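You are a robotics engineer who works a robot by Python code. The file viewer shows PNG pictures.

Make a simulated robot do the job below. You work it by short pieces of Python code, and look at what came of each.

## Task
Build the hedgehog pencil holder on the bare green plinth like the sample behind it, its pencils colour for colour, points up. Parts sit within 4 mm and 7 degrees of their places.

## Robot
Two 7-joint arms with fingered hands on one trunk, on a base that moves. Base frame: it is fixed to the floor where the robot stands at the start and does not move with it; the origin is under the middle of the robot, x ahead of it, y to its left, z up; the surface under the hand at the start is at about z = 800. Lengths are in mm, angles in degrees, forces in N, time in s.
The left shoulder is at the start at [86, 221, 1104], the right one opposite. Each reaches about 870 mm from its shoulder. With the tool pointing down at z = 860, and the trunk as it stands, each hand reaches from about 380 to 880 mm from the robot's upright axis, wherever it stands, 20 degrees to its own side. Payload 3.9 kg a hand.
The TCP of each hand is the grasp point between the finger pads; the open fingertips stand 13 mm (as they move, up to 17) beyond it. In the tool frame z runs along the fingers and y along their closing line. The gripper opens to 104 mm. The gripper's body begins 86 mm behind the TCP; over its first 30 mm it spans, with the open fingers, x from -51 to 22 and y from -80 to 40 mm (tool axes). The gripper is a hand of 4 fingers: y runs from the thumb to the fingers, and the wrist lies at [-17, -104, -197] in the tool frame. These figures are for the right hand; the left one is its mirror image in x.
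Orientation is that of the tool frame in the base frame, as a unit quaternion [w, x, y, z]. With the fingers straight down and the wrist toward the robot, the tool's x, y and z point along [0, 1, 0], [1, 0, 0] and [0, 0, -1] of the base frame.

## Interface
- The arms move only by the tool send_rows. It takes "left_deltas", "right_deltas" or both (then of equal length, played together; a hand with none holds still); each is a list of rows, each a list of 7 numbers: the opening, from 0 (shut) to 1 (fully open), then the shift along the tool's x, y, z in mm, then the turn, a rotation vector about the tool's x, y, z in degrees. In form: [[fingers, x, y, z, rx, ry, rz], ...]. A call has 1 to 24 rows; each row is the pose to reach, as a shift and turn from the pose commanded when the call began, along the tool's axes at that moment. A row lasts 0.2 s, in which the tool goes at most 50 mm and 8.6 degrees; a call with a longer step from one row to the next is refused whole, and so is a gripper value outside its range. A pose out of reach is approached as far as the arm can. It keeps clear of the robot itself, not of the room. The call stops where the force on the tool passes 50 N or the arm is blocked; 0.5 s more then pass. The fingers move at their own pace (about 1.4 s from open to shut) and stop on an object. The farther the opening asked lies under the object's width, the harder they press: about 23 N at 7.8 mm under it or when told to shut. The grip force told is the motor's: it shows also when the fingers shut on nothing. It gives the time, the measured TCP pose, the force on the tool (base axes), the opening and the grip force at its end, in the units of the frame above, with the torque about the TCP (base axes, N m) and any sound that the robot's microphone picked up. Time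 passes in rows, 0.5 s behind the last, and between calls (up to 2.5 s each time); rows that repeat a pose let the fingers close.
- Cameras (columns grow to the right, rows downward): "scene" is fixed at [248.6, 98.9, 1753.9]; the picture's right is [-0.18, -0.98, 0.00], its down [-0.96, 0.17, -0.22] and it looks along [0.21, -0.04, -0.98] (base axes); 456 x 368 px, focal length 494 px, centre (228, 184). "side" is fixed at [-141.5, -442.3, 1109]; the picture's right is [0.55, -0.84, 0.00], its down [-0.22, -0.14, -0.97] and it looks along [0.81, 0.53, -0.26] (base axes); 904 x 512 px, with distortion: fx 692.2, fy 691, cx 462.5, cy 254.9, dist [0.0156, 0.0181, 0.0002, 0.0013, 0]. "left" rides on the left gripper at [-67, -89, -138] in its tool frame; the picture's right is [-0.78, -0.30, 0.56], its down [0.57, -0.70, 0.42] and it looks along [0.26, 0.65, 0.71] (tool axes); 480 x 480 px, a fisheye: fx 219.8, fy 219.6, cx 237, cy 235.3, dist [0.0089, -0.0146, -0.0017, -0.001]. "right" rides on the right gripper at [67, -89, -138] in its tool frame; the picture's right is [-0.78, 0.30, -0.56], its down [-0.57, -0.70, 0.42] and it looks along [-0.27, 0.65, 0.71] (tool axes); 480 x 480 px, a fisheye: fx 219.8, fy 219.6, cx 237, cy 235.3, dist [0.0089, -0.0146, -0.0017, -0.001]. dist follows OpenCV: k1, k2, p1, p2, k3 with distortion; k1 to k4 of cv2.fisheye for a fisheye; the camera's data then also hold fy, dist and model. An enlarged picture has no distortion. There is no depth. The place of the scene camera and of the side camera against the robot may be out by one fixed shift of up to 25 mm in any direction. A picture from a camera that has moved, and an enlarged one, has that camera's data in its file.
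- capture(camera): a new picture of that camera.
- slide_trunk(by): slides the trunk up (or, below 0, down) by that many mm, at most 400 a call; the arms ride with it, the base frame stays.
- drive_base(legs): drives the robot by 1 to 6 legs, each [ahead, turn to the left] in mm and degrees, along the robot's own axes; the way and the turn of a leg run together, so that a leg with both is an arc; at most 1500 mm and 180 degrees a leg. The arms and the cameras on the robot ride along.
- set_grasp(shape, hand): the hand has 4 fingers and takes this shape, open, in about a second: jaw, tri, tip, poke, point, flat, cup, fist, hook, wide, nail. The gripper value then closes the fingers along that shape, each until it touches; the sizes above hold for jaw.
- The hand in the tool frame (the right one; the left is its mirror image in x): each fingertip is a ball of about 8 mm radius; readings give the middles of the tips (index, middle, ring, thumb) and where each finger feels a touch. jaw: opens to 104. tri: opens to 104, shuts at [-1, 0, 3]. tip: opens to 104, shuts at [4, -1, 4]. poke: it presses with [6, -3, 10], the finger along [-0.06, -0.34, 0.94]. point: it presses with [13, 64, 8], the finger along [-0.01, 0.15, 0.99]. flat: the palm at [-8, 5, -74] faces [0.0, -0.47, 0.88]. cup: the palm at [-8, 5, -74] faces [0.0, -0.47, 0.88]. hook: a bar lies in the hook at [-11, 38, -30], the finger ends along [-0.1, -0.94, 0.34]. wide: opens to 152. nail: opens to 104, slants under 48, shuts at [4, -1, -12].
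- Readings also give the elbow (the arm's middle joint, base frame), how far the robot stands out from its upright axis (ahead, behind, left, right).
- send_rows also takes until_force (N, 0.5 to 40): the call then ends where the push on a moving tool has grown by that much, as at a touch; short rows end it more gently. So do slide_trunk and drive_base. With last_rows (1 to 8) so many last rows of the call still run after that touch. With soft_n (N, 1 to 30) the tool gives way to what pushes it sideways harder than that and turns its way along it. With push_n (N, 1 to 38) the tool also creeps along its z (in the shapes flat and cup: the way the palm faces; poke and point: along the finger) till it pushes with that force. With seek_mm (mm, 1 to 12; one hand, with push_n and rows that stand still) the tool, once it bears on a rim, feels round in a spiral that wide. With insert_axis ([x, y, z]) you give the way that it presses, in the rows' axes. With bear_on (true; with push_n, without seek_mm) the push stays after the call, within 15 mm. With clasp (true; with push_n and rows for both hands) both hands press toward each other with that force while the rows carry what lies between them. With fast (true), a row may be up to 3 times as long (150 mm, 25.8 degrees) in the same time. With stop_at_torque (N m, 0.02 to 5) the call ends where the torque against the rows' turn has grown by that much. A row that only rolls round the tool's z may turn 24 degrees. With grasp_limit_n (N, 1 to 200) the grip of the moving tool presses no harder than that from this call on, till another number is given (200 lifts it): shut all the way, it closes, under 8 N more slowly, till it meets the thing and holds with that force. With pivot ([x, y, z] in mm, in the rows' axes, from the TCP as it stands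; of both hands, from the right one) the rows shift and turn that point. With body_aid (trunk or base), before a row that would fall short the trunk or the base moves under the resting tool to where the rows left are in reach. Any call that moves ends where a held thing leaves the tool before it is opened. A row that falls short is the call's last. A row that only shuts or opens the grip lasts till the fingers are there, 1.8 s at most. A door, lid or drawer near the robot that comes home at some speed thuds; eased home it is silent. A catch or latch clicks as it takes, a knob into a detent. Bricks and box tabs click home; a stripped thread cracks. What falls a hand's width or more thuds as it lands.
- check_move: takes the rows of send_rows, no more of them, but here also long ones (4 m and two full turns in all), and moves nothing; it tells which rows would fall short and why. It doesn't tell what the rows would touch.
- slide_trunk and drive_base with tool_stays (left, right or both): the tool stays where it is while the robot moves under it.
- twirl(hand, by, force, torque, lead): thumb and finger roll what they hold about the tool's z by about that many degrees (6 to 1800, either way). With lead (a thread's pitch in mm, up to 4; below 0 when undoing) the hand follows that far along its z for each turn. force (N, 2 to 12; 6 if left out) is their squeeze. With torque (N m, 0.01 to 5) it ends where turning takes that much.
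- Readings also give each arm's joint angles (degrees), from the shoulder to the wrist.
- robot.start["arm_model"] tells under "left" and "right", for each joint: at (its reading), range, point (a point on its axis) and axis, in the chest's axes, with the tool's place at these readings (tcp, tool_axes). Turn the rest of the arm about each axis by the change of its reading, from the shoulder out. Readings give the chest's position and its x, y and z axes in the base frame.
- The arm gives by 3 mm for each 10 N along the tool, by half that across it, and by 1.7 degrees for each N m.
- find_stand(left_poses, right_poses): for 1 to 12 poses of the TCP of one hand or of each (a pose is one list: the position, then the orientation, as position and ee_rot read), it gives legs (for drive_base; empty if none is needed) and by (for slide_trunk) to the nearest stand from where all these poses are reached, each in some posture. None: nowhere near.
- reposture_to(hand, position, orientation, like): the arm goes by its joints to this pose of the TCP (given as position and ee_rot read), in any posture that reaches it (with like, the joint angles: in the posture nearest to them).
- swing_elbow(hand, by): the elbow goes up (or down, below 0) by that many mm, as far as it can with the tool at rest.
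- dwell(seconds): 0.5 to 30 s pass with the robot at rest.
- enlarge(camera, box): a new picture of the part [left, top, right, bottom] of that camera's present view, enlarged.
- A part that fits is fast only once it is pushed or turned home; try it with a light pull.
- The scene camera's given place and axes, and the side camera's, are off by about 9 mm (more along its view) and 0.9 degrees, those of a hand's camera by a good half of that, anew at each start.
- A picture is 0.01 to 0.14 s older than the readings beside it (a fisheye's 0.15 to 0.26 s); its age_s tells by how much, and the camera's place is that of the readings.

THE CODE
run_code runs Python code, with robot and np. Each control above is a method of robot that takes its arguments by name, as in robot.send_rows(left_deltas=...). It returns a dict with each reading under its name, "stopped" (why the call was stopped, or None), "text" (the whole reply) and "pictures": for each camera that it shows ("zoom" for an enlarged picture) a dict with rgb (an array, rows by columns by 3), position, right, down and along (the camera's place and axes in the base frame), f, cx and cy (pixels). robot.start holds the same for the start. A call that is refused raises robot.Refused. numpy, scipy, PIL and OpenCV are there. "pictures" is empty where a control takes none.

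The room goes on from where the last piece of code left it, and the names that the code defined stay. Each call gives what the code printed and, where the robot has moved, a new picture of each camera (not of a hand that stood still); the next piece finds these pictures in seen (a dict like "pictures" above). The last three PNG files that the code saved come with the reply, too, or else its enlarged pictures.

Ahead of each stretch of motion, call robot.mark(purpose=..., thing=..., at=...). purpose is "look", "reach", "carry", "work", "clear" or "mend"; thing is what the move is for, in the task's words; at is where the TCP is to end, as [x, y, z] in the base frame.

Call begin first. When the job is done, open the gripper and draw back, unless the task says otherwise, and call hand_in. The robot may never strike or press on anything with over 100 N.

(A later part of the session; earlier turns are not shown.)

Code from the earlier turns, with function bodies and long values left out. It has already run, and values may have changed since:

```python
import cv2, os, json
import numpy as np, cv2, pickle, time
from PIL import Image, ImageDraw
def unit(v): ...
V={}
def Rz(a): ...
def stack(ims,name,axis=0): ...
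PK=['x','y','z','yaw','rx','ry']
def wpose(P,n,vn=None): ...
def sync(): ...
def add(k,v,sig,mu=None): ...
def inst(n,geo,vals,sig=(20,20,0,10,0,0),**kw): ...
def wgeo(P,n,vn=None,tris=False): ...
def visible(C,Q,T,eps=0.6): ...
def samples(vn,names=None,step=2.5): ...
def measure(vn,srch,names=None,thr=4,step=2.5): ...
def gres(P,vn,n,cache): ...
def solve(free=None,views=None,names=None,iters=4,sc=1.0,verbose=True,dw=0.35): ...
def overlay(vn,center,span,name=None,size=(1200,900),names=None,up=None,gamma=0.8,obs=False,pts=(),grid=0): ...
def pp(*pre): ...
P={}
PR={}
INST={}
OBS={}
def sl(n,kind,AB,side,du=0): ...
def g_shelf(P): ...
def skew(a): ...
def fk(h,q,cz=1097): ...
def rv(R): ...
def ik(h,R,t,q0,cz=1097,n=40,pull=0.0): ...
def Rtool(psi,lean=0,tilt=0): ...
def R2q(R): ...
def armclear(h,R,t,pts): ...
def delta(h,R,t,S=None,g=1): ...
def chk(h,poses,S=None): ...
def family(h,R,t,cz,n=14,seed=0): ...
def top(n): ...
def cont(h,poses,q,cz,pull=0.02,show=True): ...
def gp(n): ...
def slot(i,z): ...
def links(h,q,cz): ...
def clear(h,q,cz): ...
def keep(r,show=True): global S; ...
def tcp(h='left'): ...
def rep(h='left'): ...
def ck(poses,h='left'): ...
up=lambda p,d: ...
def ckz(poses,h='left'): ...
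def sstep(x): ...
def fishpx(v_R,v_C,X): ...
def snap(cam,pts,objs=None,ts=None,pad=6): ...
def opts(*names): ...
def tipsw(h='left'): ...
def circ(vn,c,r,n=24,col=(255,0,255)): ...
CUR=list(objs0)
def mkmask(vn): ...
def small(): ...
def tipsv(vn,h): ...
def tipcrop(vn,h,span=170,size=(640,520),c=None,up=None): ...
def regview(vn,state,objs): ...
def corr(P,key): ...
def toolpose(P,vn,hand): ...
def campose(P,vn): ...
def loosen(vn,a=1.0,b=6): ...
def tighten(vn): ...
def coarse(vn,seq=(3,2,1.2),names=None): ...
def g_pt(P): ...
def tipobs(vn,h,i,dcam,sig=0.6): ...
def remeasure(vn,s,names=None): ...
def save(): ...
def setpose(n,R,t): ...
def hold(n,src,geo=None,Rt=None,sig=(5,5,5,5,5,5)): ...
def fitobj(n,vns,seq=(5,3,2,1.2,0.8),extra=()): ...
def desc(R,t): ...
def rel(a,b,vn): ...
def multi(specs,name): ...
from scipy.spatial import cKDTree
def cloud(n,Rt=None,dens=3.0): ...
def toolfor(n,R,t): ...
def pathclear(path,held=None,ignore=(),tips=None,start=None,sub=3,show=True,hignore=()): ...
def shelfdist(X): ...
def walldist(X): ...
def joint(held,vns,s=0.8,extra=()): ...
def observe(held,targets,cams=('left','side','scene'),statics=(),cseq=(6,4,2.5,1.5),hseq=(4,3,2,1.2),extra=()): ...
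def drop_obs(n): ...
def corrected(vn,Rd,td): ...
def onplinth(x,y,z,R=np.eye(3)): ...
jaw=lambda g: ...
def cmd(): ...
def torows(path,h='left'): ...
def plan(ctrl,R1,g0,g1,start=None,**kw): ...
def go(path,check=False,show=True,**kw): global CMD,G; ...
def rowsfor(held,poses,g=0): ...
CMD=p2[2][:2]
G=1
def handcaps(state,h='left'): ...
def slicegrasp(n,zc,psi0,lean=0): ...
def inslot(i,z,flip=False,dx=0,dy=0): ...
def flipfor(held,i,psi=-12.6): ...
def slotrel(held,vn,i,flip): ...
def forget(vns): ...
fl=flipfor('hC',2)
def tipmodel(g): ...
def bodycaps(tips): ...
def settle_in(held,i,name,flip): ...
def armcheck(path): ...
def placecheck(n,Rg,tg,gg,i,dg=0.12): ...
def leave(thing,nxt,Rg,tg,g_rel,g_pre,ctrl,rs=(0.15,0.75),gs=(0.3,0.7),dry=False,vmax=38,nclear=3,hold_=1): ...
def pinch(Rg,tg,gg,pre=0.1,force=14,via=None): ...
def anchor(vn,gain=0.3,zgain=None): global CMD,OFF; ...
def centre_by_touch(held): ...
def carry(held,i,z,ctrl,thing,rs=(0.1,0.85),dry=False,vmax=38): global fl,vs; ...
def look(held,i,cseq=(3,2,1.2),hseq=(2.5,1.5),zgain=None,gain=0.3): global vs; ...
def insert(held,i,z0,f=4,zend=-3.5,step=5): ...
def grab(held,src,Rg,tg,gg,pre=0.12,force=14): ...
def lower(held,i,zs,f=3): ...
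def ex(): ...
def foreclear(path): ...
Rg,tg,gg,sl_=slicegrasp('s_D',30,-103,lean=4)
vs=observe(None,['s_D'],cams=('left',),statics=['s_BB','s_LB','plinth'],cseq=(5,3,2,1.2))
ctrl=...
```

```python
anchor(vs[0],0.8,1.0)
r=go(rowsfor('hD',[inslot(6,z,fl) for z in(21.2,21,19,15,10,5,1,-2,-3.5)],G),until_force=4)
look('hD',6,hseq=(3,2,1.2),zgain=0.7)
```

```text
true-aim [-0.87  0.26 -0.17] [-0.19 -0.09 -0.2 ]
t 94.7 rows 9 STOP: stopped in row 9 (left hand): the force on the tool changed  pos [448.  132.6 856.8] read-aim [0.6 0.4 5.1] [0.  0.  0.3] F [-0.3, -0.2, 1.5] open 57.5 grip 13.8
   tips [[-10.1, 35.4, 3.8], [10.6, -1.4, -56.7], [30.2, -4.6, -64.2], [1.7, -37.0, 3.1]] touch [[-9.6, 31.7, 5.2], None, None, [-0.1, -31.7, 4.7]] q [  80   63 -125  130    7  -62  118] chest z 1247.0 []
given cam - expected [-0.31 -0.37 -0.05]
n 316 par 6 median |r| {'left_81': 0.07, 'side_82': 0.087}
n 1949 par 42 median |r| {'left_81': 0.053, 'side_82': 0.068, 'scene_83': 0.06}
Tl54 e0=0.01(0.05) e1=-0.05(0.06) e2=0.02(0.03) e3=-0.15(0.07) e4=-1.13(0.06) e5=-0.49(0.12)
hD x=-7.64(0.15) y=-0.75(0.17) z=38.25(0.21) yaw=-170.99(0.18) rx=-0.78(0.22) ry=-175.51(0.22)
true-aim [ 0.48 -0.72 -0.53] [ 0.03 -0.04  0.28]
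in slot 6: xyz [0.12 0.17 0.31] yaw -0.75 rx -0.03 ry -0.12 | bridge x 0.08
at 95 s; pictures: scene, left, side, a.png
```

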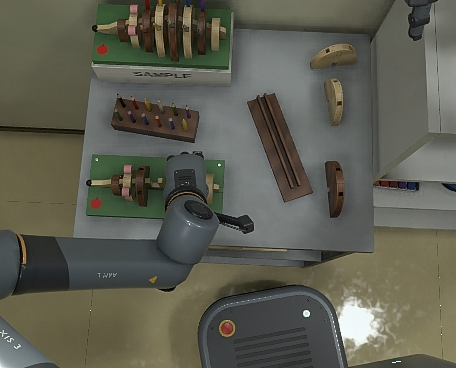

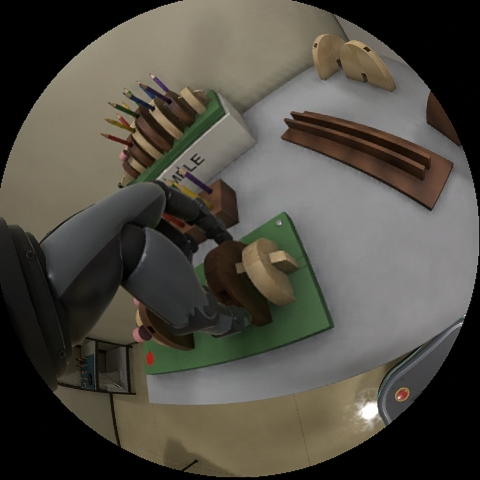

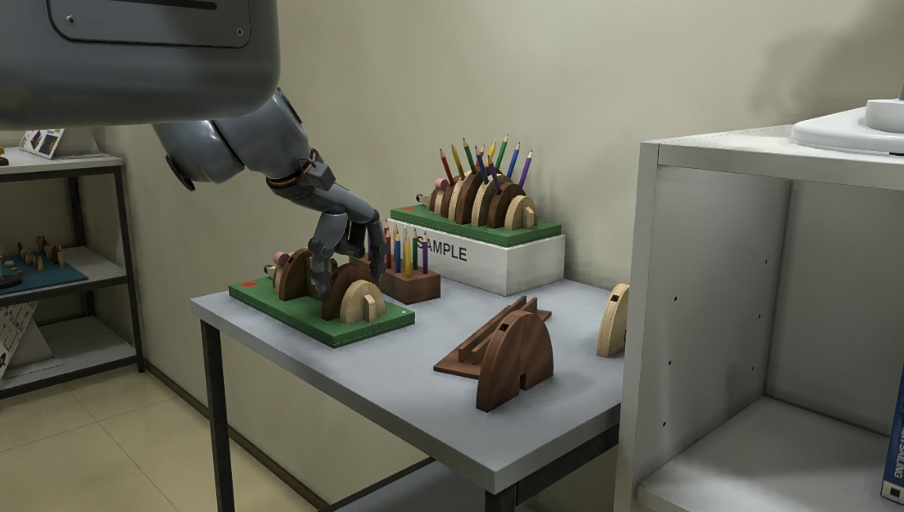

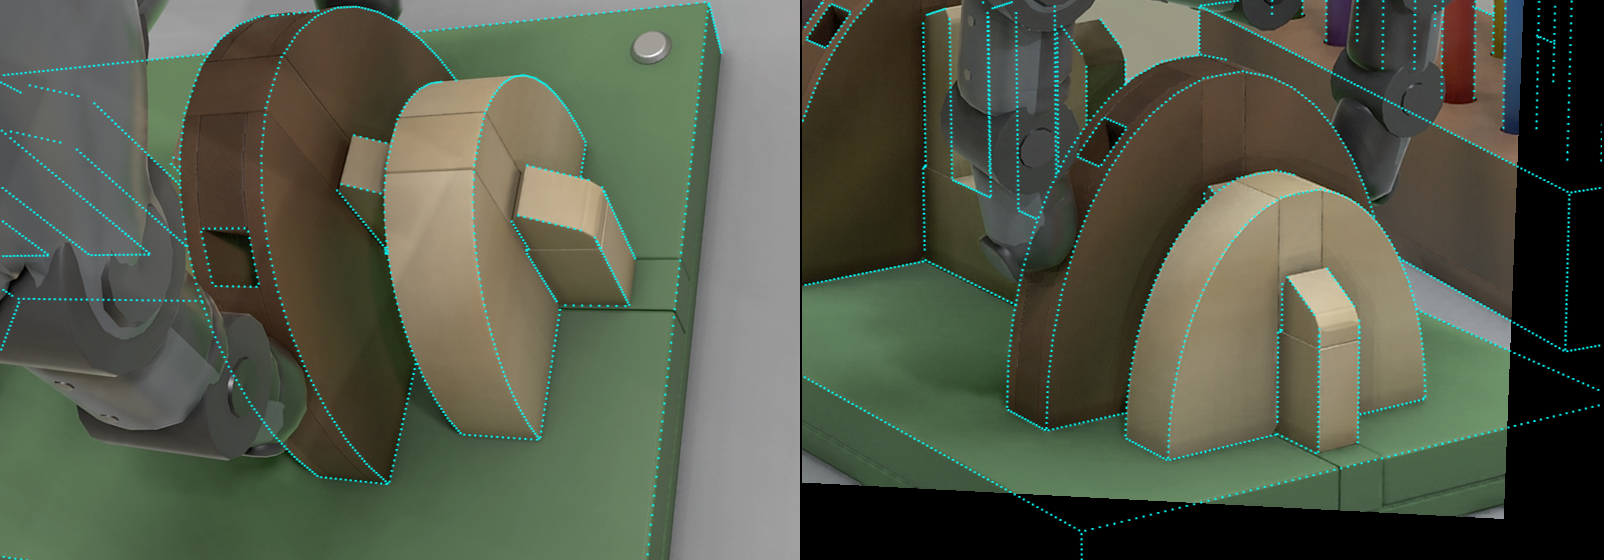

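```python
settle_in('hD',6,'H6',fl)
def evalgrasp(n,zc,psi,lean,slots):
    Rg,tg,gg,sl_=slicegrasp(n,zc,psi,lean=lean); print('==',n,'zc',zc,'lean',lean,'slope %.0f g %.2f'%(sl_,gg))
    pathclear([(Rg,tg,gg+0.03)],tips=tipmodel,start=(Rg,tg),g0=min(1,gg+.15),ignore=(n,))
    X=cloud(n,dens=1.5); tr=cKDTree(X); print('    ',{nm:round(float(tr.query((a+(b-a)*np.linspace(0,1,12)[:,None])@Rg.T+tg)[0].min()-r_),1) for a,b,r_,nm in bodycaps(tipmodel(gg))[1:13] if 'tip' not in nm[5:] or nm[0] in 'mr'})
    for i in slots: placecheck(n,Rg,tg,gg,i)
    q=cont('left',[('pick',Rg,tg)],S['left_joint angles'],1245); print('    ',clear('left',q,1245))
evalgrasp('s_LA',36,-92,20,[3,5]); evalgrasp('s_LA',36,-92,27,[3,5]); evalgrasp('s_LB',36,-3,-16,[3,5]); evalgrasp('s_LB',36,-3,-22,[3,5]); evalgrasp('s_BB',41,-7,0,[4])
```

```text
== s_LA zc 36 lean 20 slope 21 g 0.75
clearance: indexbase-shelf 26.1 (row 0), thumbtip-table 30.3 (row 0), ringbase-wall 36.0 (row 0), thumb-s_LB 41.3 (row 0), wrist-x_p6n 128.7 (row 0)
     {'index': 7.8, 'indexbase': 20.6, 'thumb': 7.7, 'thumbMP': 23.1, 'thumbbase': 32.1, 'middletip': 6.7, 'middle': 2.5, 'middlebase': 2.4, 'ringtip': 21.7, 'ring': 18.3, 'ringbase': 18.2}
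place clearance: middlebase-H2 14.7 (row 1), middle-SP 18.0 (row 1), thumbtip-table 46.0 (row 1), cam-H6 102.5 (row 1), index-wall 290.3 (row 2), cam-shelf 307.5 (row 0)
place clearance: thumbtip-H6 15.5 (row 1), middle-SP 16.1 (row 1), thumbtip-table 46.0 (row 1), cam-H7 130.5 (row 1), cam-shelf 263.7 (row 0), index-wall 290.3 (row 2)
pick     err 188.1 mar   1(j3) q [  85  -10 -146   24   57   29   68] elbow [ 337   90 1176] fore 174 hand 110 cam 151
     {'upper': 300, 'fore': 151, 'wrist': 128, 'hand': 34, 'cam': 88}
== s_LA zc 36 lean 27 slope 21 g 0.75
clearance: indexbase-shelf 25.3 (row 0), thumbtip-table 30.2 (row 0), thumbbase-s_LB 35.1 (row 0), ringbase-wall 42.4 (row 0)
     {'index': 7.4, 'indexbase': 20.7, 'thumb': 7.3, 'thumbMP': 23.7, 'thumbbase': 32.9, 'middletip': 6.4, 'middle': 2.7, 'middlebase': 2.9, 'ringtip': 21.7, 'ring': 17.6, 'ringbase': 17.1}
place clearance: thumbtip-H2 15.3 (row 1), middle-SP 15.8 (row 1), thumbtip-table 46.0 (row 1), palm-H6 66.3 (row 1), index-wall 290.3 (row 2), cam-shelf 295.8 (row 0)
place clearance: thumbtip-H6 15.3 (row 1), middle-SP 18.5 (row 1), thumbtip-table 46.0 (row 1), cam-H7 119.4 (row 1), cam-shelf 252.4 (row 0), index-wall 290.3 (row 2)
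pick     err   0.0 mar  20(j3) q [  80   -2 -127   30   12   15   69] elbow [ 347  123 1164] fore 183 hand 108 cam 149
     {'upper': 324, 'fore': 178, 'wrist': 134, 'hand': 65, 'cam': 127}
== s_LB zc 36 lean -16 slope 21 g 0.75
clearance: cam-shelf 13.4 (row 0), index-s_LA 16.6 (row 0), thumbtip-table 30.4 (row 0), thumbtip-s_BB 68.2 (row 0), ring-cradle 82.7 (row 0), index-wall 99.7 (row 0)
     {'index': 8.0, 'indexbase': 20.7, 'thumb': 8.0, 'thumbMP': 23.0, 'thumbbase': 31.8, 'middletip': 14.2, 'middle': 12.5, 'middlebase': 11.6, 'ringtip': 35.0, 'ring': 33.4, 'ringbase': 32.4}
place clearance: ringbase-H1 1.2 (row 1), middle-H2 2.5 (row 1), thumbtip-table 46.0 (row 1), cam-SP 133.0 (row 1), index-wall 290.4 (row 2), cam-shelf 394.4 (row 1)
place clearance: middle-SP 3.7 (row 1), ringbase-H2 14.1 (row 1), thumbtip-H6 15.5 (row 1), thumbtip-table 46.0 (row 1), index-p05 64.0 (row 0), wrist-H1 135.4 (row 1)
pick     err   0.0 mar  37(j2) q [  74   14 -101   77   32  -53  119] elbow [ 363  202 1163] fore 140 hand 135 cam  51
     {'upper': 396, 'fore': 103, 'wrist': 94, 'hand': 86, 'cam': 25}
== s_LB zc 36 lean -22 slope 21 g 0.75
clearance: index-s_LA 16.5 (row 0), thumbtip-table 30.4 (row 0), cam-shelf 31.6 (row 0), thumbtip-s_BB 68.2 (row 0), ring-cradle 74.0 (row 0), index-wall 100.0 (row 0)
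     {'index': 7.8, 'indexbase': 20.6, 'thumb': 7.6, 'thumbMP': 23.2, 'thumbbase': 32.2, 'middletip': 17.5, 'middle': 15.1, 'middlebase': 14.1, 'ringtip': 38.4, 'ring': 36.1, 'ringbase': 35.1}
place clearance: ringbase-H1 -4.1 (row 1), middle-H2 -0.4 (row 1), thumbtip-table 46.0 (row 1), cam-SP 146.7 (row 1), index-wall 290.4 (row 2), cam-shelf 411.7 (row 1)
place clearance: middle-SP -0.1 (row 1), ringbase-H2 7.8 (row 1), thumbtip-H6 15.5 (row 1), thumbtip-table 46.0 (row 1), index-p05 67.9 (row 0), wrist-H1 84.3 (row 1)
pick     err   0.0 mar  40(j2) q [  71   17 -100   79   27  -48  123] elbow [ 361  219 1155] fore 159 hand 144 cam  67
     {'upper': 411, 'fore': 123, 'wrist': 113, 'hand': 95, 'cam': 42}
== s_BB zc 41 lean 0 slope 21 g 0.88
clearance: thumbtip-table 35.4 (row 0), ringbase-cradle 59.1 (row 0), index-s_LB 79.6 (row 0), indexbase-shelf 84.3 (row 0), index-wall 273.4 (row 0)
     {'index': 6.7, 'indexbase': 17.7, 'thumb': 6.7, 'thumbMP': 19.4, 'thumbbase': 28.1, 'middletip': 3.9, 'middle': 2.4, 'middlebase': 3.1, 'ringtip': 24.8, 'ring': 23.4, 'ringbase': 23.6}
place clearance: middle-SP 14.9 (row 1), ringbase-H2 17.3 (row 1), thumbtip-plinth 35.6 (row 1), index-p04 43.2 (row 2), thumbtip-H6 43.7 (row 2), thumbtip-table 51.1 (row 1)
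pick     err   0.0 mar  30(j6) q [  74   16 -106  108   28  -85  124] elbow [ 364  213 1164] fore 176 hand 127 cam 116
     {'upper': 407, 'fore': 184, 'wrist': 127, 'hand': 81, 'cam': 94}
at 95 s; pictures: none, as the robot has not moved
```

```python
R,t=toolpose(P,vs[0],'left'); cam=t+R@[-82,-105,-155]
sh=np.array([[421.6,-233.6,1049],[700,-295,1049],[560,-264,1049],[421.6,-233.6,800]])
w1=snap('scene',np.r_[[cam],sh]); w2=snap('side',np.r_[[cam],sh[:3]]); w3=snap('right',sh)
ims=[]
for vn in(w1,w2):
    cr=V[vn].crop(cam,120,(480,480),None if vn==w2 else [1,0,0]); cr.show('tmp',circ(vn,cam,24),gamma=0.6,grid=0); ims.append(np.array(Image.open('tmp.png')))
segs=[(sh[0],sh[1]),(sh[0],sh[3]),(sh[0],sh[0]+Rz(-12.5)@[0,-100,0])]
for vn in(w1,w2,w3):
    cr=V[vn].crop(sh[0]+[20,-5,0],130,(320,480),None if vn==w2 else [1,0,0]); cr.show('tmp',segs,gamma=0.8,grid=0); ims.append(np.array(Image.open('tmp.png')))
os.remove('tmp.png'); stack(ims,'a',1)
```

```text
at 95 s; pictures: a.png
```

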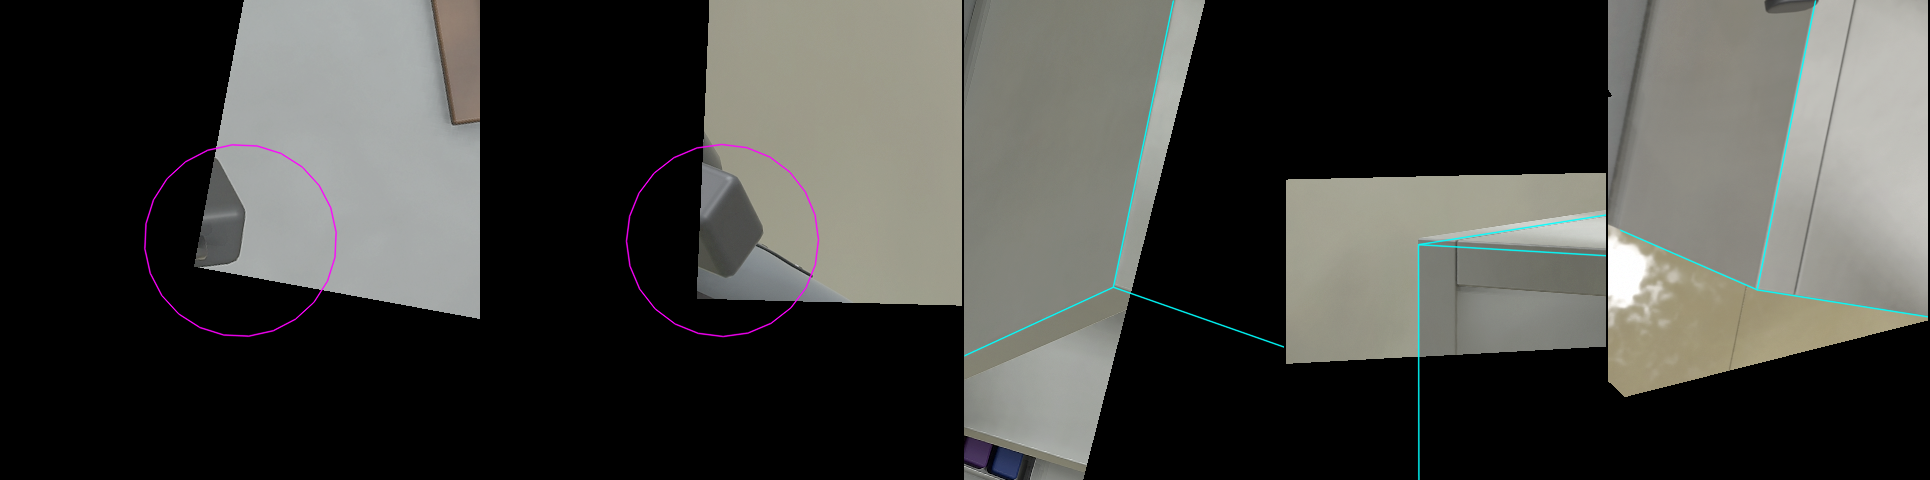

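```python
forget([w1,w2,w3])
src=open('lib15.py').read(); i0=src.index('def bodycaps'); i1=src.index('def settle_in'); exec(src[i0:i1].replace("(A([-82,-105,-155.]),A([-30,-75,-150.]),24.,'cam')","(A([-73,-101,-155.]),A([-30,-75,-150.]),21.,'cam')"))
Rg,tg,gg,sl_=slicegrasp('s_LB',35,-3,lean=-14); t0=CMD[1]; print(desc(Rg,tg),gg)
ctrl=[t0+[0,0,55],t0+[25,-60,90],tg+[-20,70,100],tg+[0,5,70],tg+[0,0,15]]
p=leave('brown slice','light slice',Rg,tg,0.75,gg+0.15,ctrl,dry=True,rs=(0.15,0.7)); foreclear(p)
pathclear([(Rg,tg,gg+0.03)],tips=tipmodel,start=(Rg,tg),g0=gg+.15); placecheck('s_LB',Rg,tg,gg,5)
print(robot.check_move(left_deltas=torows(p+[(Rg,tg,1)]))['text'][:200])
```

```text
xyz [ 579.   -165.28  840.05] yaw -86.11 rx -0.83 ry 166.00 0.7587059477715032
clearance: indextip-H6 7.7 (row 0), ringbase-SP 19.1 (row 0), thumbtip-table 49.1 (row 0), index-p05 67.4 (row 2), thumbtip-H7 68.6 (row 3), cam-shelf 215.9 (row 3)
clearance: thumbtip-s_LB 12.1 (row 8), index-s_LA 14.9 (row 8), cam-shelf 20.0 (row 8), thumbtip-table 44.9 (row 8), thumbtip-H7 74.5 (row 0), thumbtip-s_BB 82.9 (row 5)
rows 13 arm-shelf 19
forearm to parts 168
clearance: thumbtip-s_LB 0.3 (row 0), index-s_LA 19.1 (row 0), cam-shelf 20.0 (row 0), thumbtip-table 29.3 (row 0), wrist-s_BB 87.9 (row 0), index-wall 99.3 (row 0)
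place clearance: middle-SP 4.2 (row 1), thumbtip-H6 15.5 (row 1), ringbase-H2 18.2 (row 1), thumbtip-table 44.9 (row 1), index-p05 61.4 (row 0), index-wall 290.0 (row 2)
every row is in reach
left fingertips at the last pose, as now bent (base frame): [[617.0, -173.0, 836.0], [578.0, -141.0, 891.0], [573.0, -121.0, 893.0], [543.0, -167.0, 836.0]]
at 95 s; pictures: scene, side
```

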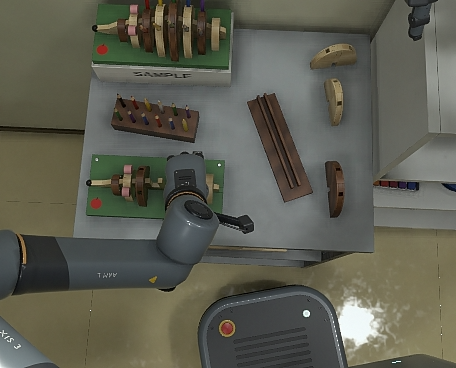

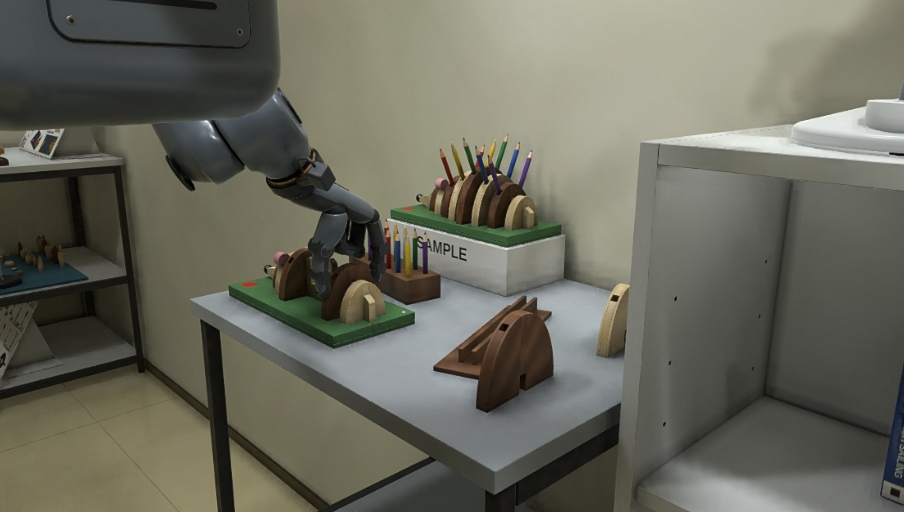

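```python
r=leave('brown slice','light slice',Rg,tg,0.75,gg+0.15,ctrl,rs=(0.15,0.7),hold_=2)
forget(vs); vs=observe(None,['s_LB'],cams=('left',),statics=['s_BB','s_LA','splinth'],cseq=(5,3,2,1.2)); anchor(vs[0],0.5)
multi([(vs[0],tg,200,(800,600))],'a')
```

```text
clearance: indextip-H6 7.7 (row 0), ringbase-SP 19.1 (row 0), thumbtip-table 49.1 (row 0), index-p05 67.4 (row 2), thumbtip-H7 68.6 (row 3), cam-shelf 215.9 (row 3)
clearance: thumbtip-s_LB 12.1 (row 8), index-s_LA 14.9 (row 8), cam-shelf 20.0 (row 8), thumbtip-table 44.9 (row 8), thumbtip-H7 74.5 (row 0), thumbtip-s_BB 82.9 (row 5)
rows 13 arm-shelf 19
t 99.3 rows 12  pos [ 580.4 -166.4  855. ] read-aim [ 1.4 -1.1 -0. ] [0.1 0.1 0.3] F [0.48, 0.15, 0.01] open 93.2 grip 0.1
   tips [[-11.6, 54.3, 3.7], [11.0, -3.2, -45.7], [29.9, -7.1, -53.7], [0.2, -55.7, 2.6]] touch None q [  81   14 -106   79   38  -52  122] chest z 1246.3 []
given cam - expected [-0.03  0.3  -0.71]
n 965 par 6 median |r| {'left_87': 0.074}
Tl56 e0=0.09(0.02) e1=0.04(0.03) e2=-0.01(0.02) e3=0.13(0.07) e4=0.41(0.03) e5=-1.46(0.07)
true-aim [ 1.53 -0.71 -1.51] [0.22 0.13 0.32]
at 99 s; pictures: scene, left, side, a.png
```

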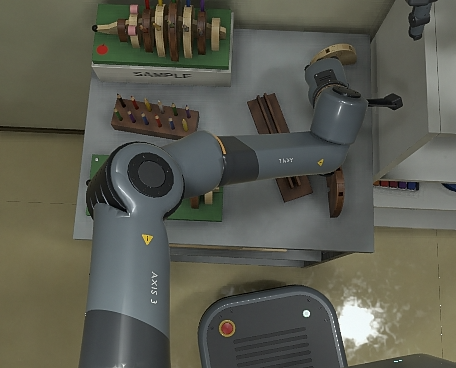

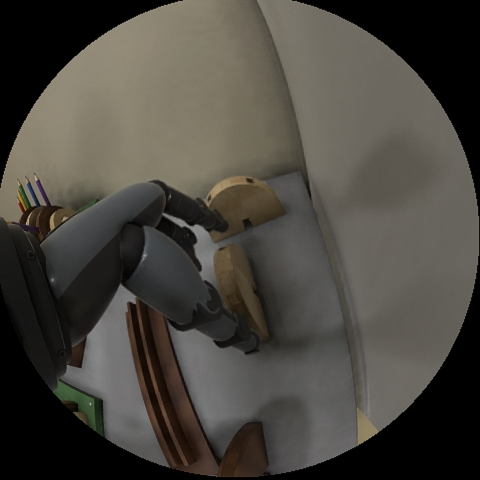

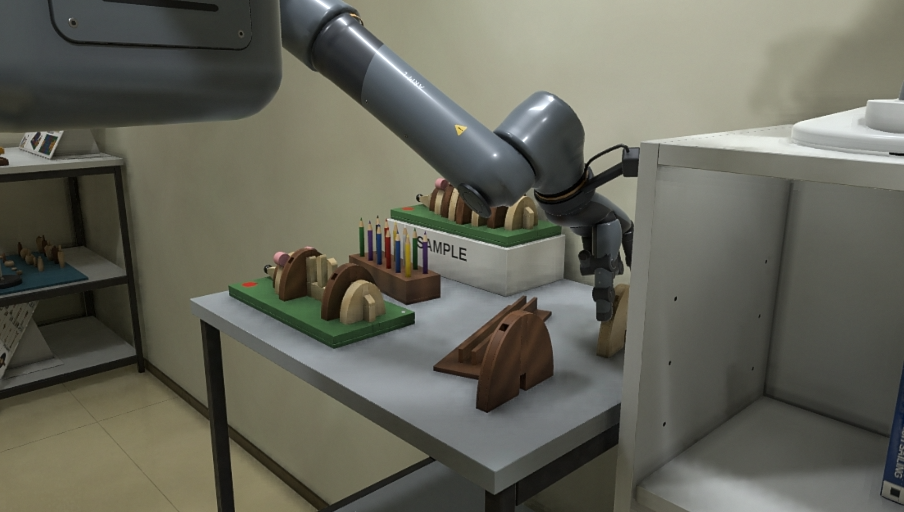

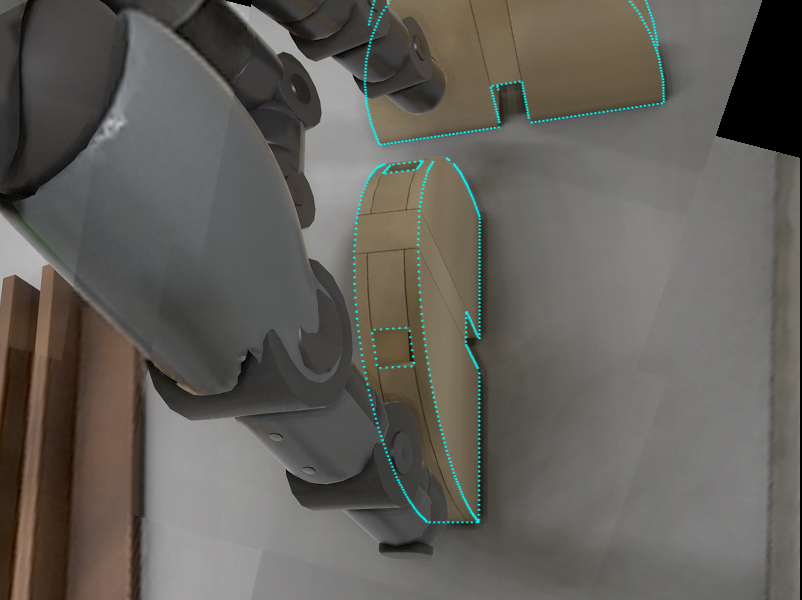

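```python
if grab('hLB','s_LB',Rg,tg,gg):
    ctrl=lambda a,b:[a+[0,3,55],a+[-30,80,115],b+[10,-70,45],b+[0,0,28],b]
    p=carry('hLB',5,65,ctrl,'light slice',rs=(0.3,0.85),dry=True)
    if min(pathclear(p[2:-2],'hLB',start=p[1][:2],show=False),99)>8: carry('hLB',5,65,ctrl,'light slice',rs=(0.3,0.85))
```

```text
t 101.8 rows 5  pos [ 579.8 -164.7  840.4] read-aim [0.8 0.6 0.4] [ 0.1  0.  -0.2] F [-0.19, -0.08, 1.14] open 78.2 grip 13.5
   tips [[-10.9, 45.5, 5.3], [11.7, -2.8, -52.2], [30.3, -6.8, -60.1], [1.1, -45.4, 2.4]] touch [[-9.6, 40.7, 7.2], None, None, [0.8, -39.6, 4.2]] q [  79   13 -107   77   36  -51  122] chest z 1246.4 []
grip ok True
clearance: cam-shelf 20.6 (row 0), index-s_LA 21.2 (row 0), indextip-table 33.4 (row 0), thumb-s_BB 75.0 (row 0), ringtip-cradle 92.4 (row 0), index-wall 104.4 (row 0)
clearance: HELD-SP 7.8 (row 10), HELD-H6 15.5 (row 10), HELD-s_LA 41.8 (row 0), cam-shelf 41.8 (row 0), HELD-H7 62.5 (row 6), index-p05 66.9 (row 10)
rows 13 arm-shelf 21
clearance: cam-shelf 20.6 (row 0), index-s_LA 21.2 (row 0), indextip-table 33.4 (row 0), thumb-s_BB 75.0 (row 0), ringtip-cradle 92.4 (row 0), index-wall 104.4 (row 0)
clearance: HELD-SP 7.8 (row 10), HELD-H6 15.5 (row 10), HELD-s_LA 41.8 (row 0), cam-shelf 41.8 (row 0), HELD-H7 62.5 (row 6), index-p05 66.9 (row 10)
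rows 13 arm-shelf 21
t 103.0 rows 15 STOP: stopped in row 4 (left hand): the held thing left the tool;  pos [ 570.8 -146.9  894.1] read-aim [ 117.6 -304.4  -26.7] [ 0.2 -0.2  9.6] F [0.0, 0.1, -1.1] open 63.3 grip 0.1
   tips [[-10.1, 37.5, 4.1], [11.3, -2.9, -46.9], [29.5, -7.1, -53.8], [-0.1, -40.9, 3.3]] touch None q [  84   21 -104   90   38  -56  122] chest z 1246.8 ['stopped in row 4 (left hand): the held thing left the tool; the commanded pose is now the measured one']
given cam - expected [-0.4   0.71  0.15]
n 173 par 6 median |r| {'left_88': 0.387, 'side_89': 0.451}
n 2419 par 48 median |r| {'left_88': 0.067, 'side_89': 0.05, 'scene_90': 0.232}
Tl58 e0=-0.17(0.04) e1=0.25(0.05) e2=-0.11(0.03) e3=-3.74(0.20) e4=4.18(0.13) e5=0.23(0.18)
hLB x=-1.14(0.20) y=0.43(0.52) z=37.88(0.31) yaw=4.85(0.32) rx=-0.74(0.43) ry=-171.00(0.23)
true-aim [-5.1   3.33  1.01] [ 0.04  0.07 -0.07]
in slot 5: xyz [272.45 177.34  40.69] yaw 11.73 rx 0.99 ry -4.98 | bridge x 270.82
at 103 s; pictures: scene, left, side, a.png
```

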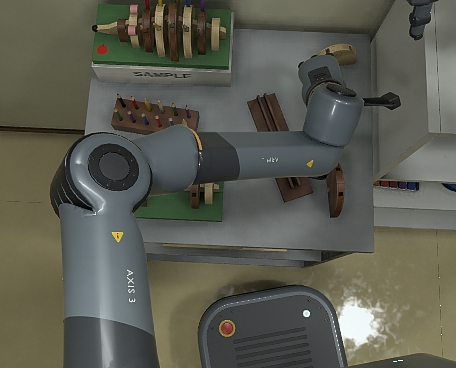

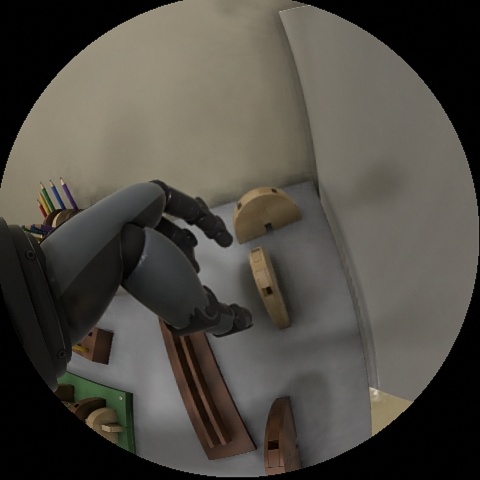

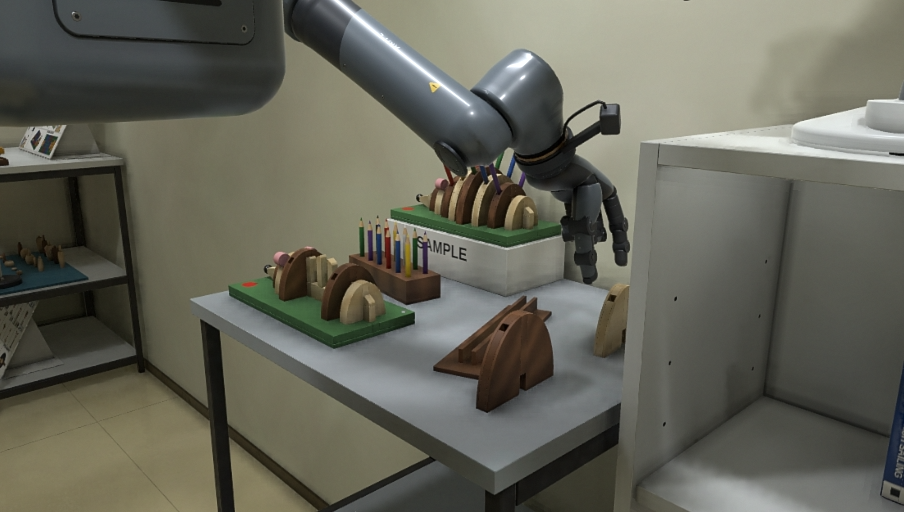

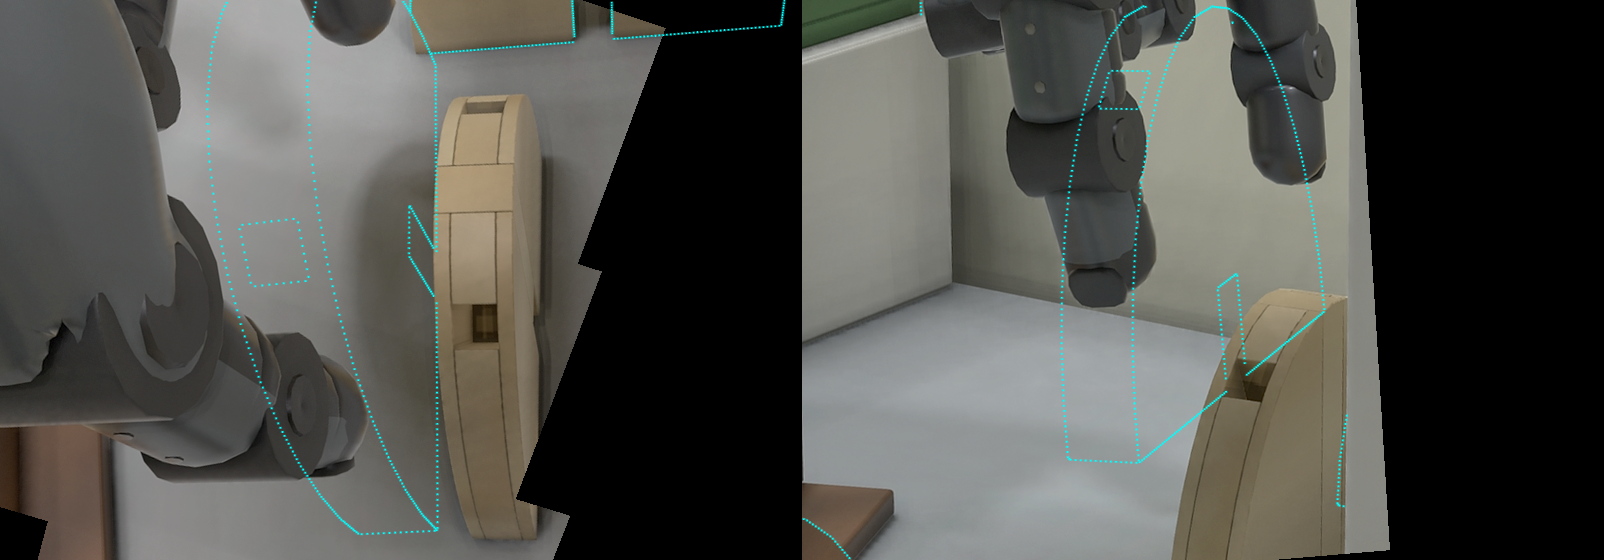

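```python
print(S['text'][-900:])
robot.mark(purpose='mend',thing='light slice',at=[float(x) for x in tg])
r=keep(robot.dwell(seconds=0.8)); print([l for l in r['text'].split('\n') if any(w in l for w in('sound','heard','thud'))])
CUR.remove('hLB'); CUR.append('s_LB'); CMD=tcp(); forget(vs)
old=[P['s_LB.'+k] for k in PK]
for k,s in zip(PK,(20,20,3,20,5,5)): PR['s_LB.'+k]=(P['s_LB.'+k],s)
for vn in OBS: OBS[vn].pop('s_LB',None)
va=snap('left',opts('s_LB','s_LA','s_BB','splinth')); mkmask(va); vb=snap('side',opts('s_LB')); mkmask(vb); vs=[va,vb]
coarse(va,(4,3,2,1.2),names=[n for n in CUR if n!='s_LB']); pp(V[va].key['left'])
fitobj('s_LB',vs,(9,7,5,3,2,1.2)); print(old); pp('s_LB'); c=wpose(P,'s_LB')[1]+[0,0,35]
multi([(va,c,170,(800,700)),(vb,c,130,(700,700))],'a')
```

```text
104.1, 90.5, 38.0, -56.1, 122.4]
left_elbow: [376.5, 221.2, 1226.7]
right_position: [574.5, -182.7, 1191.8]
right_ee_rot: [-0.003, 0.707, 0.707, 0.002]
right_wrist_force: [0.9, -0.2, -1.1]
right_wrist_torque: [0.0, 0.02, 0.01]
right_opening: 103.5
right_gripper_force: 0.0
right_shape: jaw
right_fingertips: [[11.9, 58.4, 3.4], [-10.8, 59.9, 3.2], [-35.1, 59.9, 0.1], [0.4, -59.6, 0.6]]
right_joint angles: [88.9, 83.4, -71.5, 124.7, 75.0, -72.5, 66.3]
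right_elbow: [229.7, -455.6, 1349.4]
left joints allow a turn about the tool's z of: [130.0, -80.0]
trunk travel left (down, up): [-697.0, 243.0]
robot x, y, heading: [0.9, 2.2, 0.0]
stands out: [653.0, 235.0, 295.0, 530.0]
chest position: [1.8, -2.5, 1246.8]
chest axes: [[1.0, -0.0001, -0.0011], [0.0001, 1.0, 0.0021], [0.0011, -0.0021, 1.0]]
stopped in row 4 (left hand): the held thing left the tool; the commanded pose is now the measured one
t 103.8 stop None pos [ 568.5 -145.   894.7] psi 3.92 z-axis [0.006, -0.241, -0.97] F [-0.7, 1.1, 0.8] T [-0.01, 0.05, -0.05] open 66.3 grip 0.2
   tips [[-10.0, 39.5, 4.1], [11.4, -3.3, -45.3], [29.5, -7.1, -53.8], [-0.1, -40.9, 3.3]] q [83.7, 21.3, -104.1, 90.5, 37.9, -56.0, 122.3] elbow [376.7, 221.7, 1223.7] chest [0.3, 0.1, 1248.9] {'left_mean force': [-0.28, 0.04, -0.03], 'right_mean force': [-0.39, -0.02, 0.06]}
[]
Tl60 e0=0.16(0.04) e1=0.05(0.09) e2=-0.07(0.02) e3=1.33(0.18) e4=-0.97(0.07) e5=-0.64(0.11)
n 413 par 6 median |r| {'left_91': 0.368, 'side_92': 0.219}
[578.4953331406522, -171.4093936350423, 0.0, -92.85857130220236, 0.0, 0.0]
s_LB x=576.81(0.17) y=-169.23(0.05) z=5.43(0.19) yaw=-94.15(0.09) rx=6.68(0.23) ry=3.01(0.09)
at 104 s; pictures: scene, side, a.png
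```

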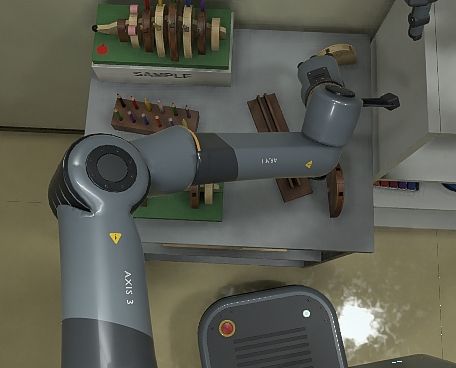

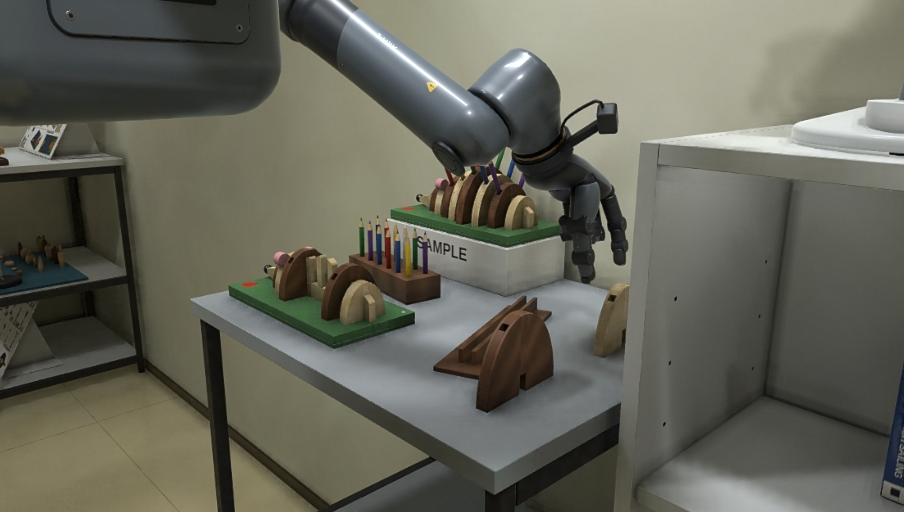

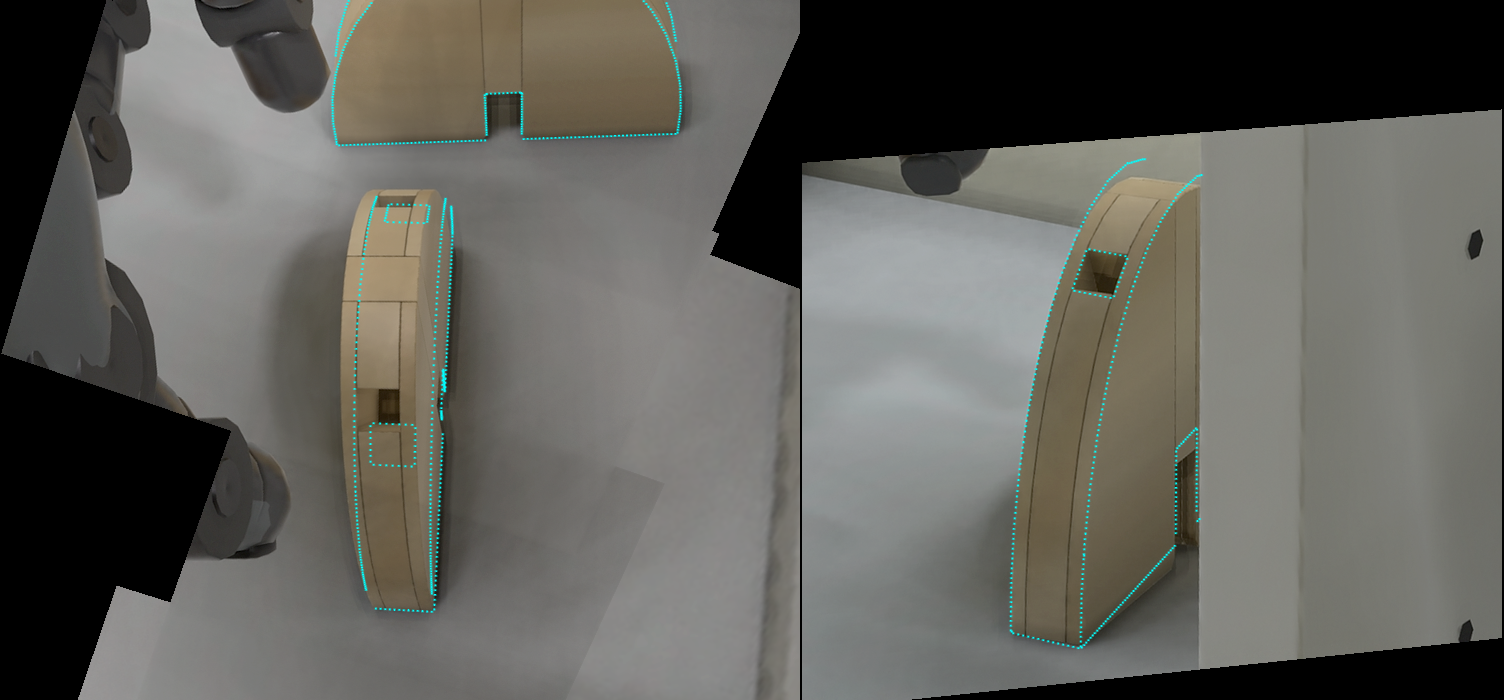

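```python
best=None
for dx in(-4,0,4):
    for dy in(0,4):
        for k,v,s in zip(PK,[old[0]+dx,old[1]+dy,0,-94,0,0],(20,20,0,20,0,0)): add('s_LB.'+k,v,s)
        for s in(4,3,2,1.2,0.8):
            for vn in vs: measure(vn,s,['s_LB'],step=1.5)
            solve(free=lambda k:k.startswith('s_LB.'),views=vs,names=['s_LB'],iters=2,sc=max(1,s*1.5),verbose=False)
        rr=np.concatenate([gres(P,vn,'s_LB',{}) for vn in vs]); sc=(np.abs(rr)<0.2).sum()
        if best is None or sc>best[0]: best=(sc,len(rr),[P['s_LB.'+k] for k in PK])
print(best)
for k,v in zip(PK,best[2]): P['s_LB.'+k]=v
anchor(va,0.7)
def facegrasp(n,depth,psi0,lean=0,dy=0):
    h=P[INST[n]['kind']+'.h']; g=(2*13.3*0.96-15)/104; T=tipmodel(g); m=(T[0]+T[3])/2; Y=unit(T[0]-T[3]); Zt=unit(np.array([0,0,1.])-Y*Y[2]); F=np.array([np.cross(Y,Zt),Y,Zt]).T
    yaw=P[n+'.yaw']; psi=yaw+180*np.round((psi0-yaw)/180); R=Rtool(psi,lean)@F.T
    return R,wpose(P,n)[1]+[0,0,h-depth]-R@m,g
def evalface(n,psi,lean,slots,z0=5.5,ppsi=-102.6):
    Rg,tg,gg=facegrasp(n,7,psi,lean); print('==',n,'lean',lean,desc(Rg,tg),'g %.2f'%gg)
    pathclear([(Rg,tg,gg+0.05)],tips=tipmodel,start=(Rg,tg),g0=gg+.15)
    R,t=wpose(P,n); inst('tmp_h',INST[n]['geo'],[0]*6,parent='left',kind=INST[n]['kind']); setpose('tmp_h',Rg.T@R,Rg.T@(t-tg)); q=cont('left',[('pick',Rg,tg)],S['left_joint angles'],1245); print('    ',clear('left',q,1245))
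    for i in slots:
        f=flipfor('tmp_h',i,ppsi); pa=rowsfor('tmp_h',[inslot(i,z,f) for z in(30,z0)],gg); pa+=[pa[-1][:2]+(gg+0.08,)]
        print('place',i,end=' '); pathclear(pa[1:],tips=tipmodel,start=pa[0][:2],ignore=(n,),g0=gg); cont('left',[('place',)+pa[1][:2]],q,1245)
evalface('s_LB',-93,0,[3,5]); evalface('s_LA',-2,-20,[3,5]); evalface('s_LA',-2,-32,[3,5]); evalface('s_BB',-97,0,[4])
c=wpose(P,'s_LB')[1]+[0,0,35]; multi([(va,c,170,(800,700)),(vb,c,130,(700,700))],'a')
```

```text
(np.int64(456), 499, [577.185815755206, -168.83685724519833, 0.0, -93.69211459275495, 0.0, 0.0])
true-aim [ 1.33 -0.97 -0.64] [ 0.16  0.05 -0.07]
== s_LB lean 0 xyz [ 581.16 -168.7   869.79] yaw -166.84 rx 2.08 ry 179.37 g 0.10
clearance: thumbtip-s_LB 1.0 (row 0), indexbase-shelf 49.2 (row 0), thumbtip-table 56.6 (row 0), palm-wall 105.1 (row 0), wrist-x_p6n 132.6 (row 0), cam-s_BB 143.0 (row 0)
pick     err   0.0 mar   3(j3) q [ 103    3 -144   64   54   22   71] elbow [ 365  122 1282] fore 207 hand 126 cam 154
     {'upper': 371, 'fore': 194, 'wrist': 160, 'hand': 82, 'cam': 132}
place 3 clearance: thumbtip-H2 0.6 (row 1), indextip-SP 1.3 (row 1), thumbtip-table 77.9 (row 1), wrist-H1 145.5 (row 0), palm-wall 296.3 (row 0), indexbase-shelf 387.5 (row 1)
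place    err   0.0 mar   1(j3) q [ 100   71 -146  105    7   30   54] elbow [ 276  427 1343] fore 550 hand 462 cam 523
place 5 clearance: thumbtip-SP 1.0 (row 1), indextip-H6 1.4 (row 1), thumbtip-table 77.9 (row 1), wrist-H2 106.5 (row 0), cam-H1 158.2 (row 0), palm-wall 296.2 (row 0)
place    err   1.3 mar   1(j3) q [ 103   66 -146  111   14   23   51] elbow [ 293  408 1349] fore 500 hand 412 cam 475
== s_LA lean -20 xyz [ 665.75 -189.4   868.22] yaw -75.33 rx -3.72 ry 160.22 g 0.10
clearance: thumbtip-s_LA 0.9 (row 0), cam-shelf 19.6 (row 0), indexbase-wall 27.8 (row 0), thumbtip-table 57.0 (row 0), thumbbase-s_LB 81.9 (row 0)
pick     err   0.0 mar  23(j2) q [  79    0 -100   49   51  -46  113] elbow [ 352  127 1175] fore 127 hand 127 cam  45
     {'upper': 331, 'fore': 71, 'wrist': 69, 'hand': 79, 'cam': 18}
place 3 clearance: thumbtip-H2 1.0 (row 1), indextip-SP 1.1 (row 1), ringbase-p04 55.1 (row 0), palm-p03 71.3 (row 0), thumbtip-table 78.0 (row 0), palm-p02 90.9 (row 0)
place    err   0.0 mar   1(j3) q [  98   58 -146   88    1   50   77] elbow [ 321  382 1328] fore 546 hand 460 cam 511
place 5 clearance: indextip-H6 1.1 (row 1), thumbtip-SP 1.3 (row 1), ringbase-p05 53.8 (row 0), thumbtip-table 78.0 (row 0), palm-p04 87.5 (row 0), wrist-p03 98.4 (row 0)
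place    err   0.0 mar   1(j3) q [ 101   54 -146   93    4   44   79] elbow [ 332  362 1336] fore 496 hand 410 cam 462
== s_LA lean -32 xyz [ 665.76 -189.11  867.16] yaw -76.42 rx -7.05 ry 148.64 g 0.10
clearance: thumbtip-s_LA 0.9 (row 0), indexbase-wall 29.2 (row 0), cam-shelf 56.9 (row 0), indextip-table 56.9 (row 0), thumbbase-s_LB 59.6 (row 0)
pick     err   0.0 mar  30(j2) q [ 75   7 -98  56  42 -37 123] elbow [ 359  167 1162] fore 164 hand 149 cam  79
     {'upper': 363, 'fore': 110, 'wrist': 109, 'hand': 99, 'cam': 54}
place 3 clearance: indextip-SP 0.9 (row 1), thumbtip-H2 1.2 (row 1), palm-p04 41.7 (row 0), palm-p03 49.4 (row 0), palm-p02 67.6 (row 0), wrist-p01 77.3 (row 0)
place    err   0.0 mar   1(j3) q [  95   50 -146   76    1   63   86] elbow [ 343  354 1305] fore 545 hand 460 cam 507
place 5 clearance: indextip-H6 0.9 (row 1), thumbtip-SP 1.4 (row 1), palm-p05 38.7 (row 0), palm-p04 64.8 (row 0), wrist-p02 74.7 (row 0), thumbtip-table 78.0 (row 0)
place    err   0.0 mar   1(j3) q [  97   46 -146   81    4   58   88] elbow [ 352  335 1313] fore 495 hand 410 cam 457
== s_BB lean 0 xyz [ 407.53 -132.95  879.78] yaw -170.10 rx 2.08 ry 179.37 g 0.10
clearance: thumbtip-s_BB 0.9 (row 0), indexbase-shelf 54.2 (row 0), thumbtip-table 66.6 (row 0), palm-wall 282.5 (row 0)
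pick     err   0.0 mar  26(j3) q [  95   31 -121  108   19  -10   76] elbow [ 378  254 1287] fore 215 hand 127 cam 205
     {'upper': 486, 'fore': 215, 'wrist': 167, 'hand': 83, 'cam': 183}
place 4 clearance: thumbtip-SP 11.2 (row 0), index-H6 29.1 (row 1), thumb-H2 33.0 (row 1), thumbtip-table 87.9 (row 1), ringbase-p05 104.8 (row 0), cam-H1 162.1 (row 0)
place    err   0.0 mar   4(j3) q [ 100   71 -143  108    2   27   60] elbow [ 275  427 1344] fore 526 hand 437 cam 499
at 104 s; pictures: a.png
```

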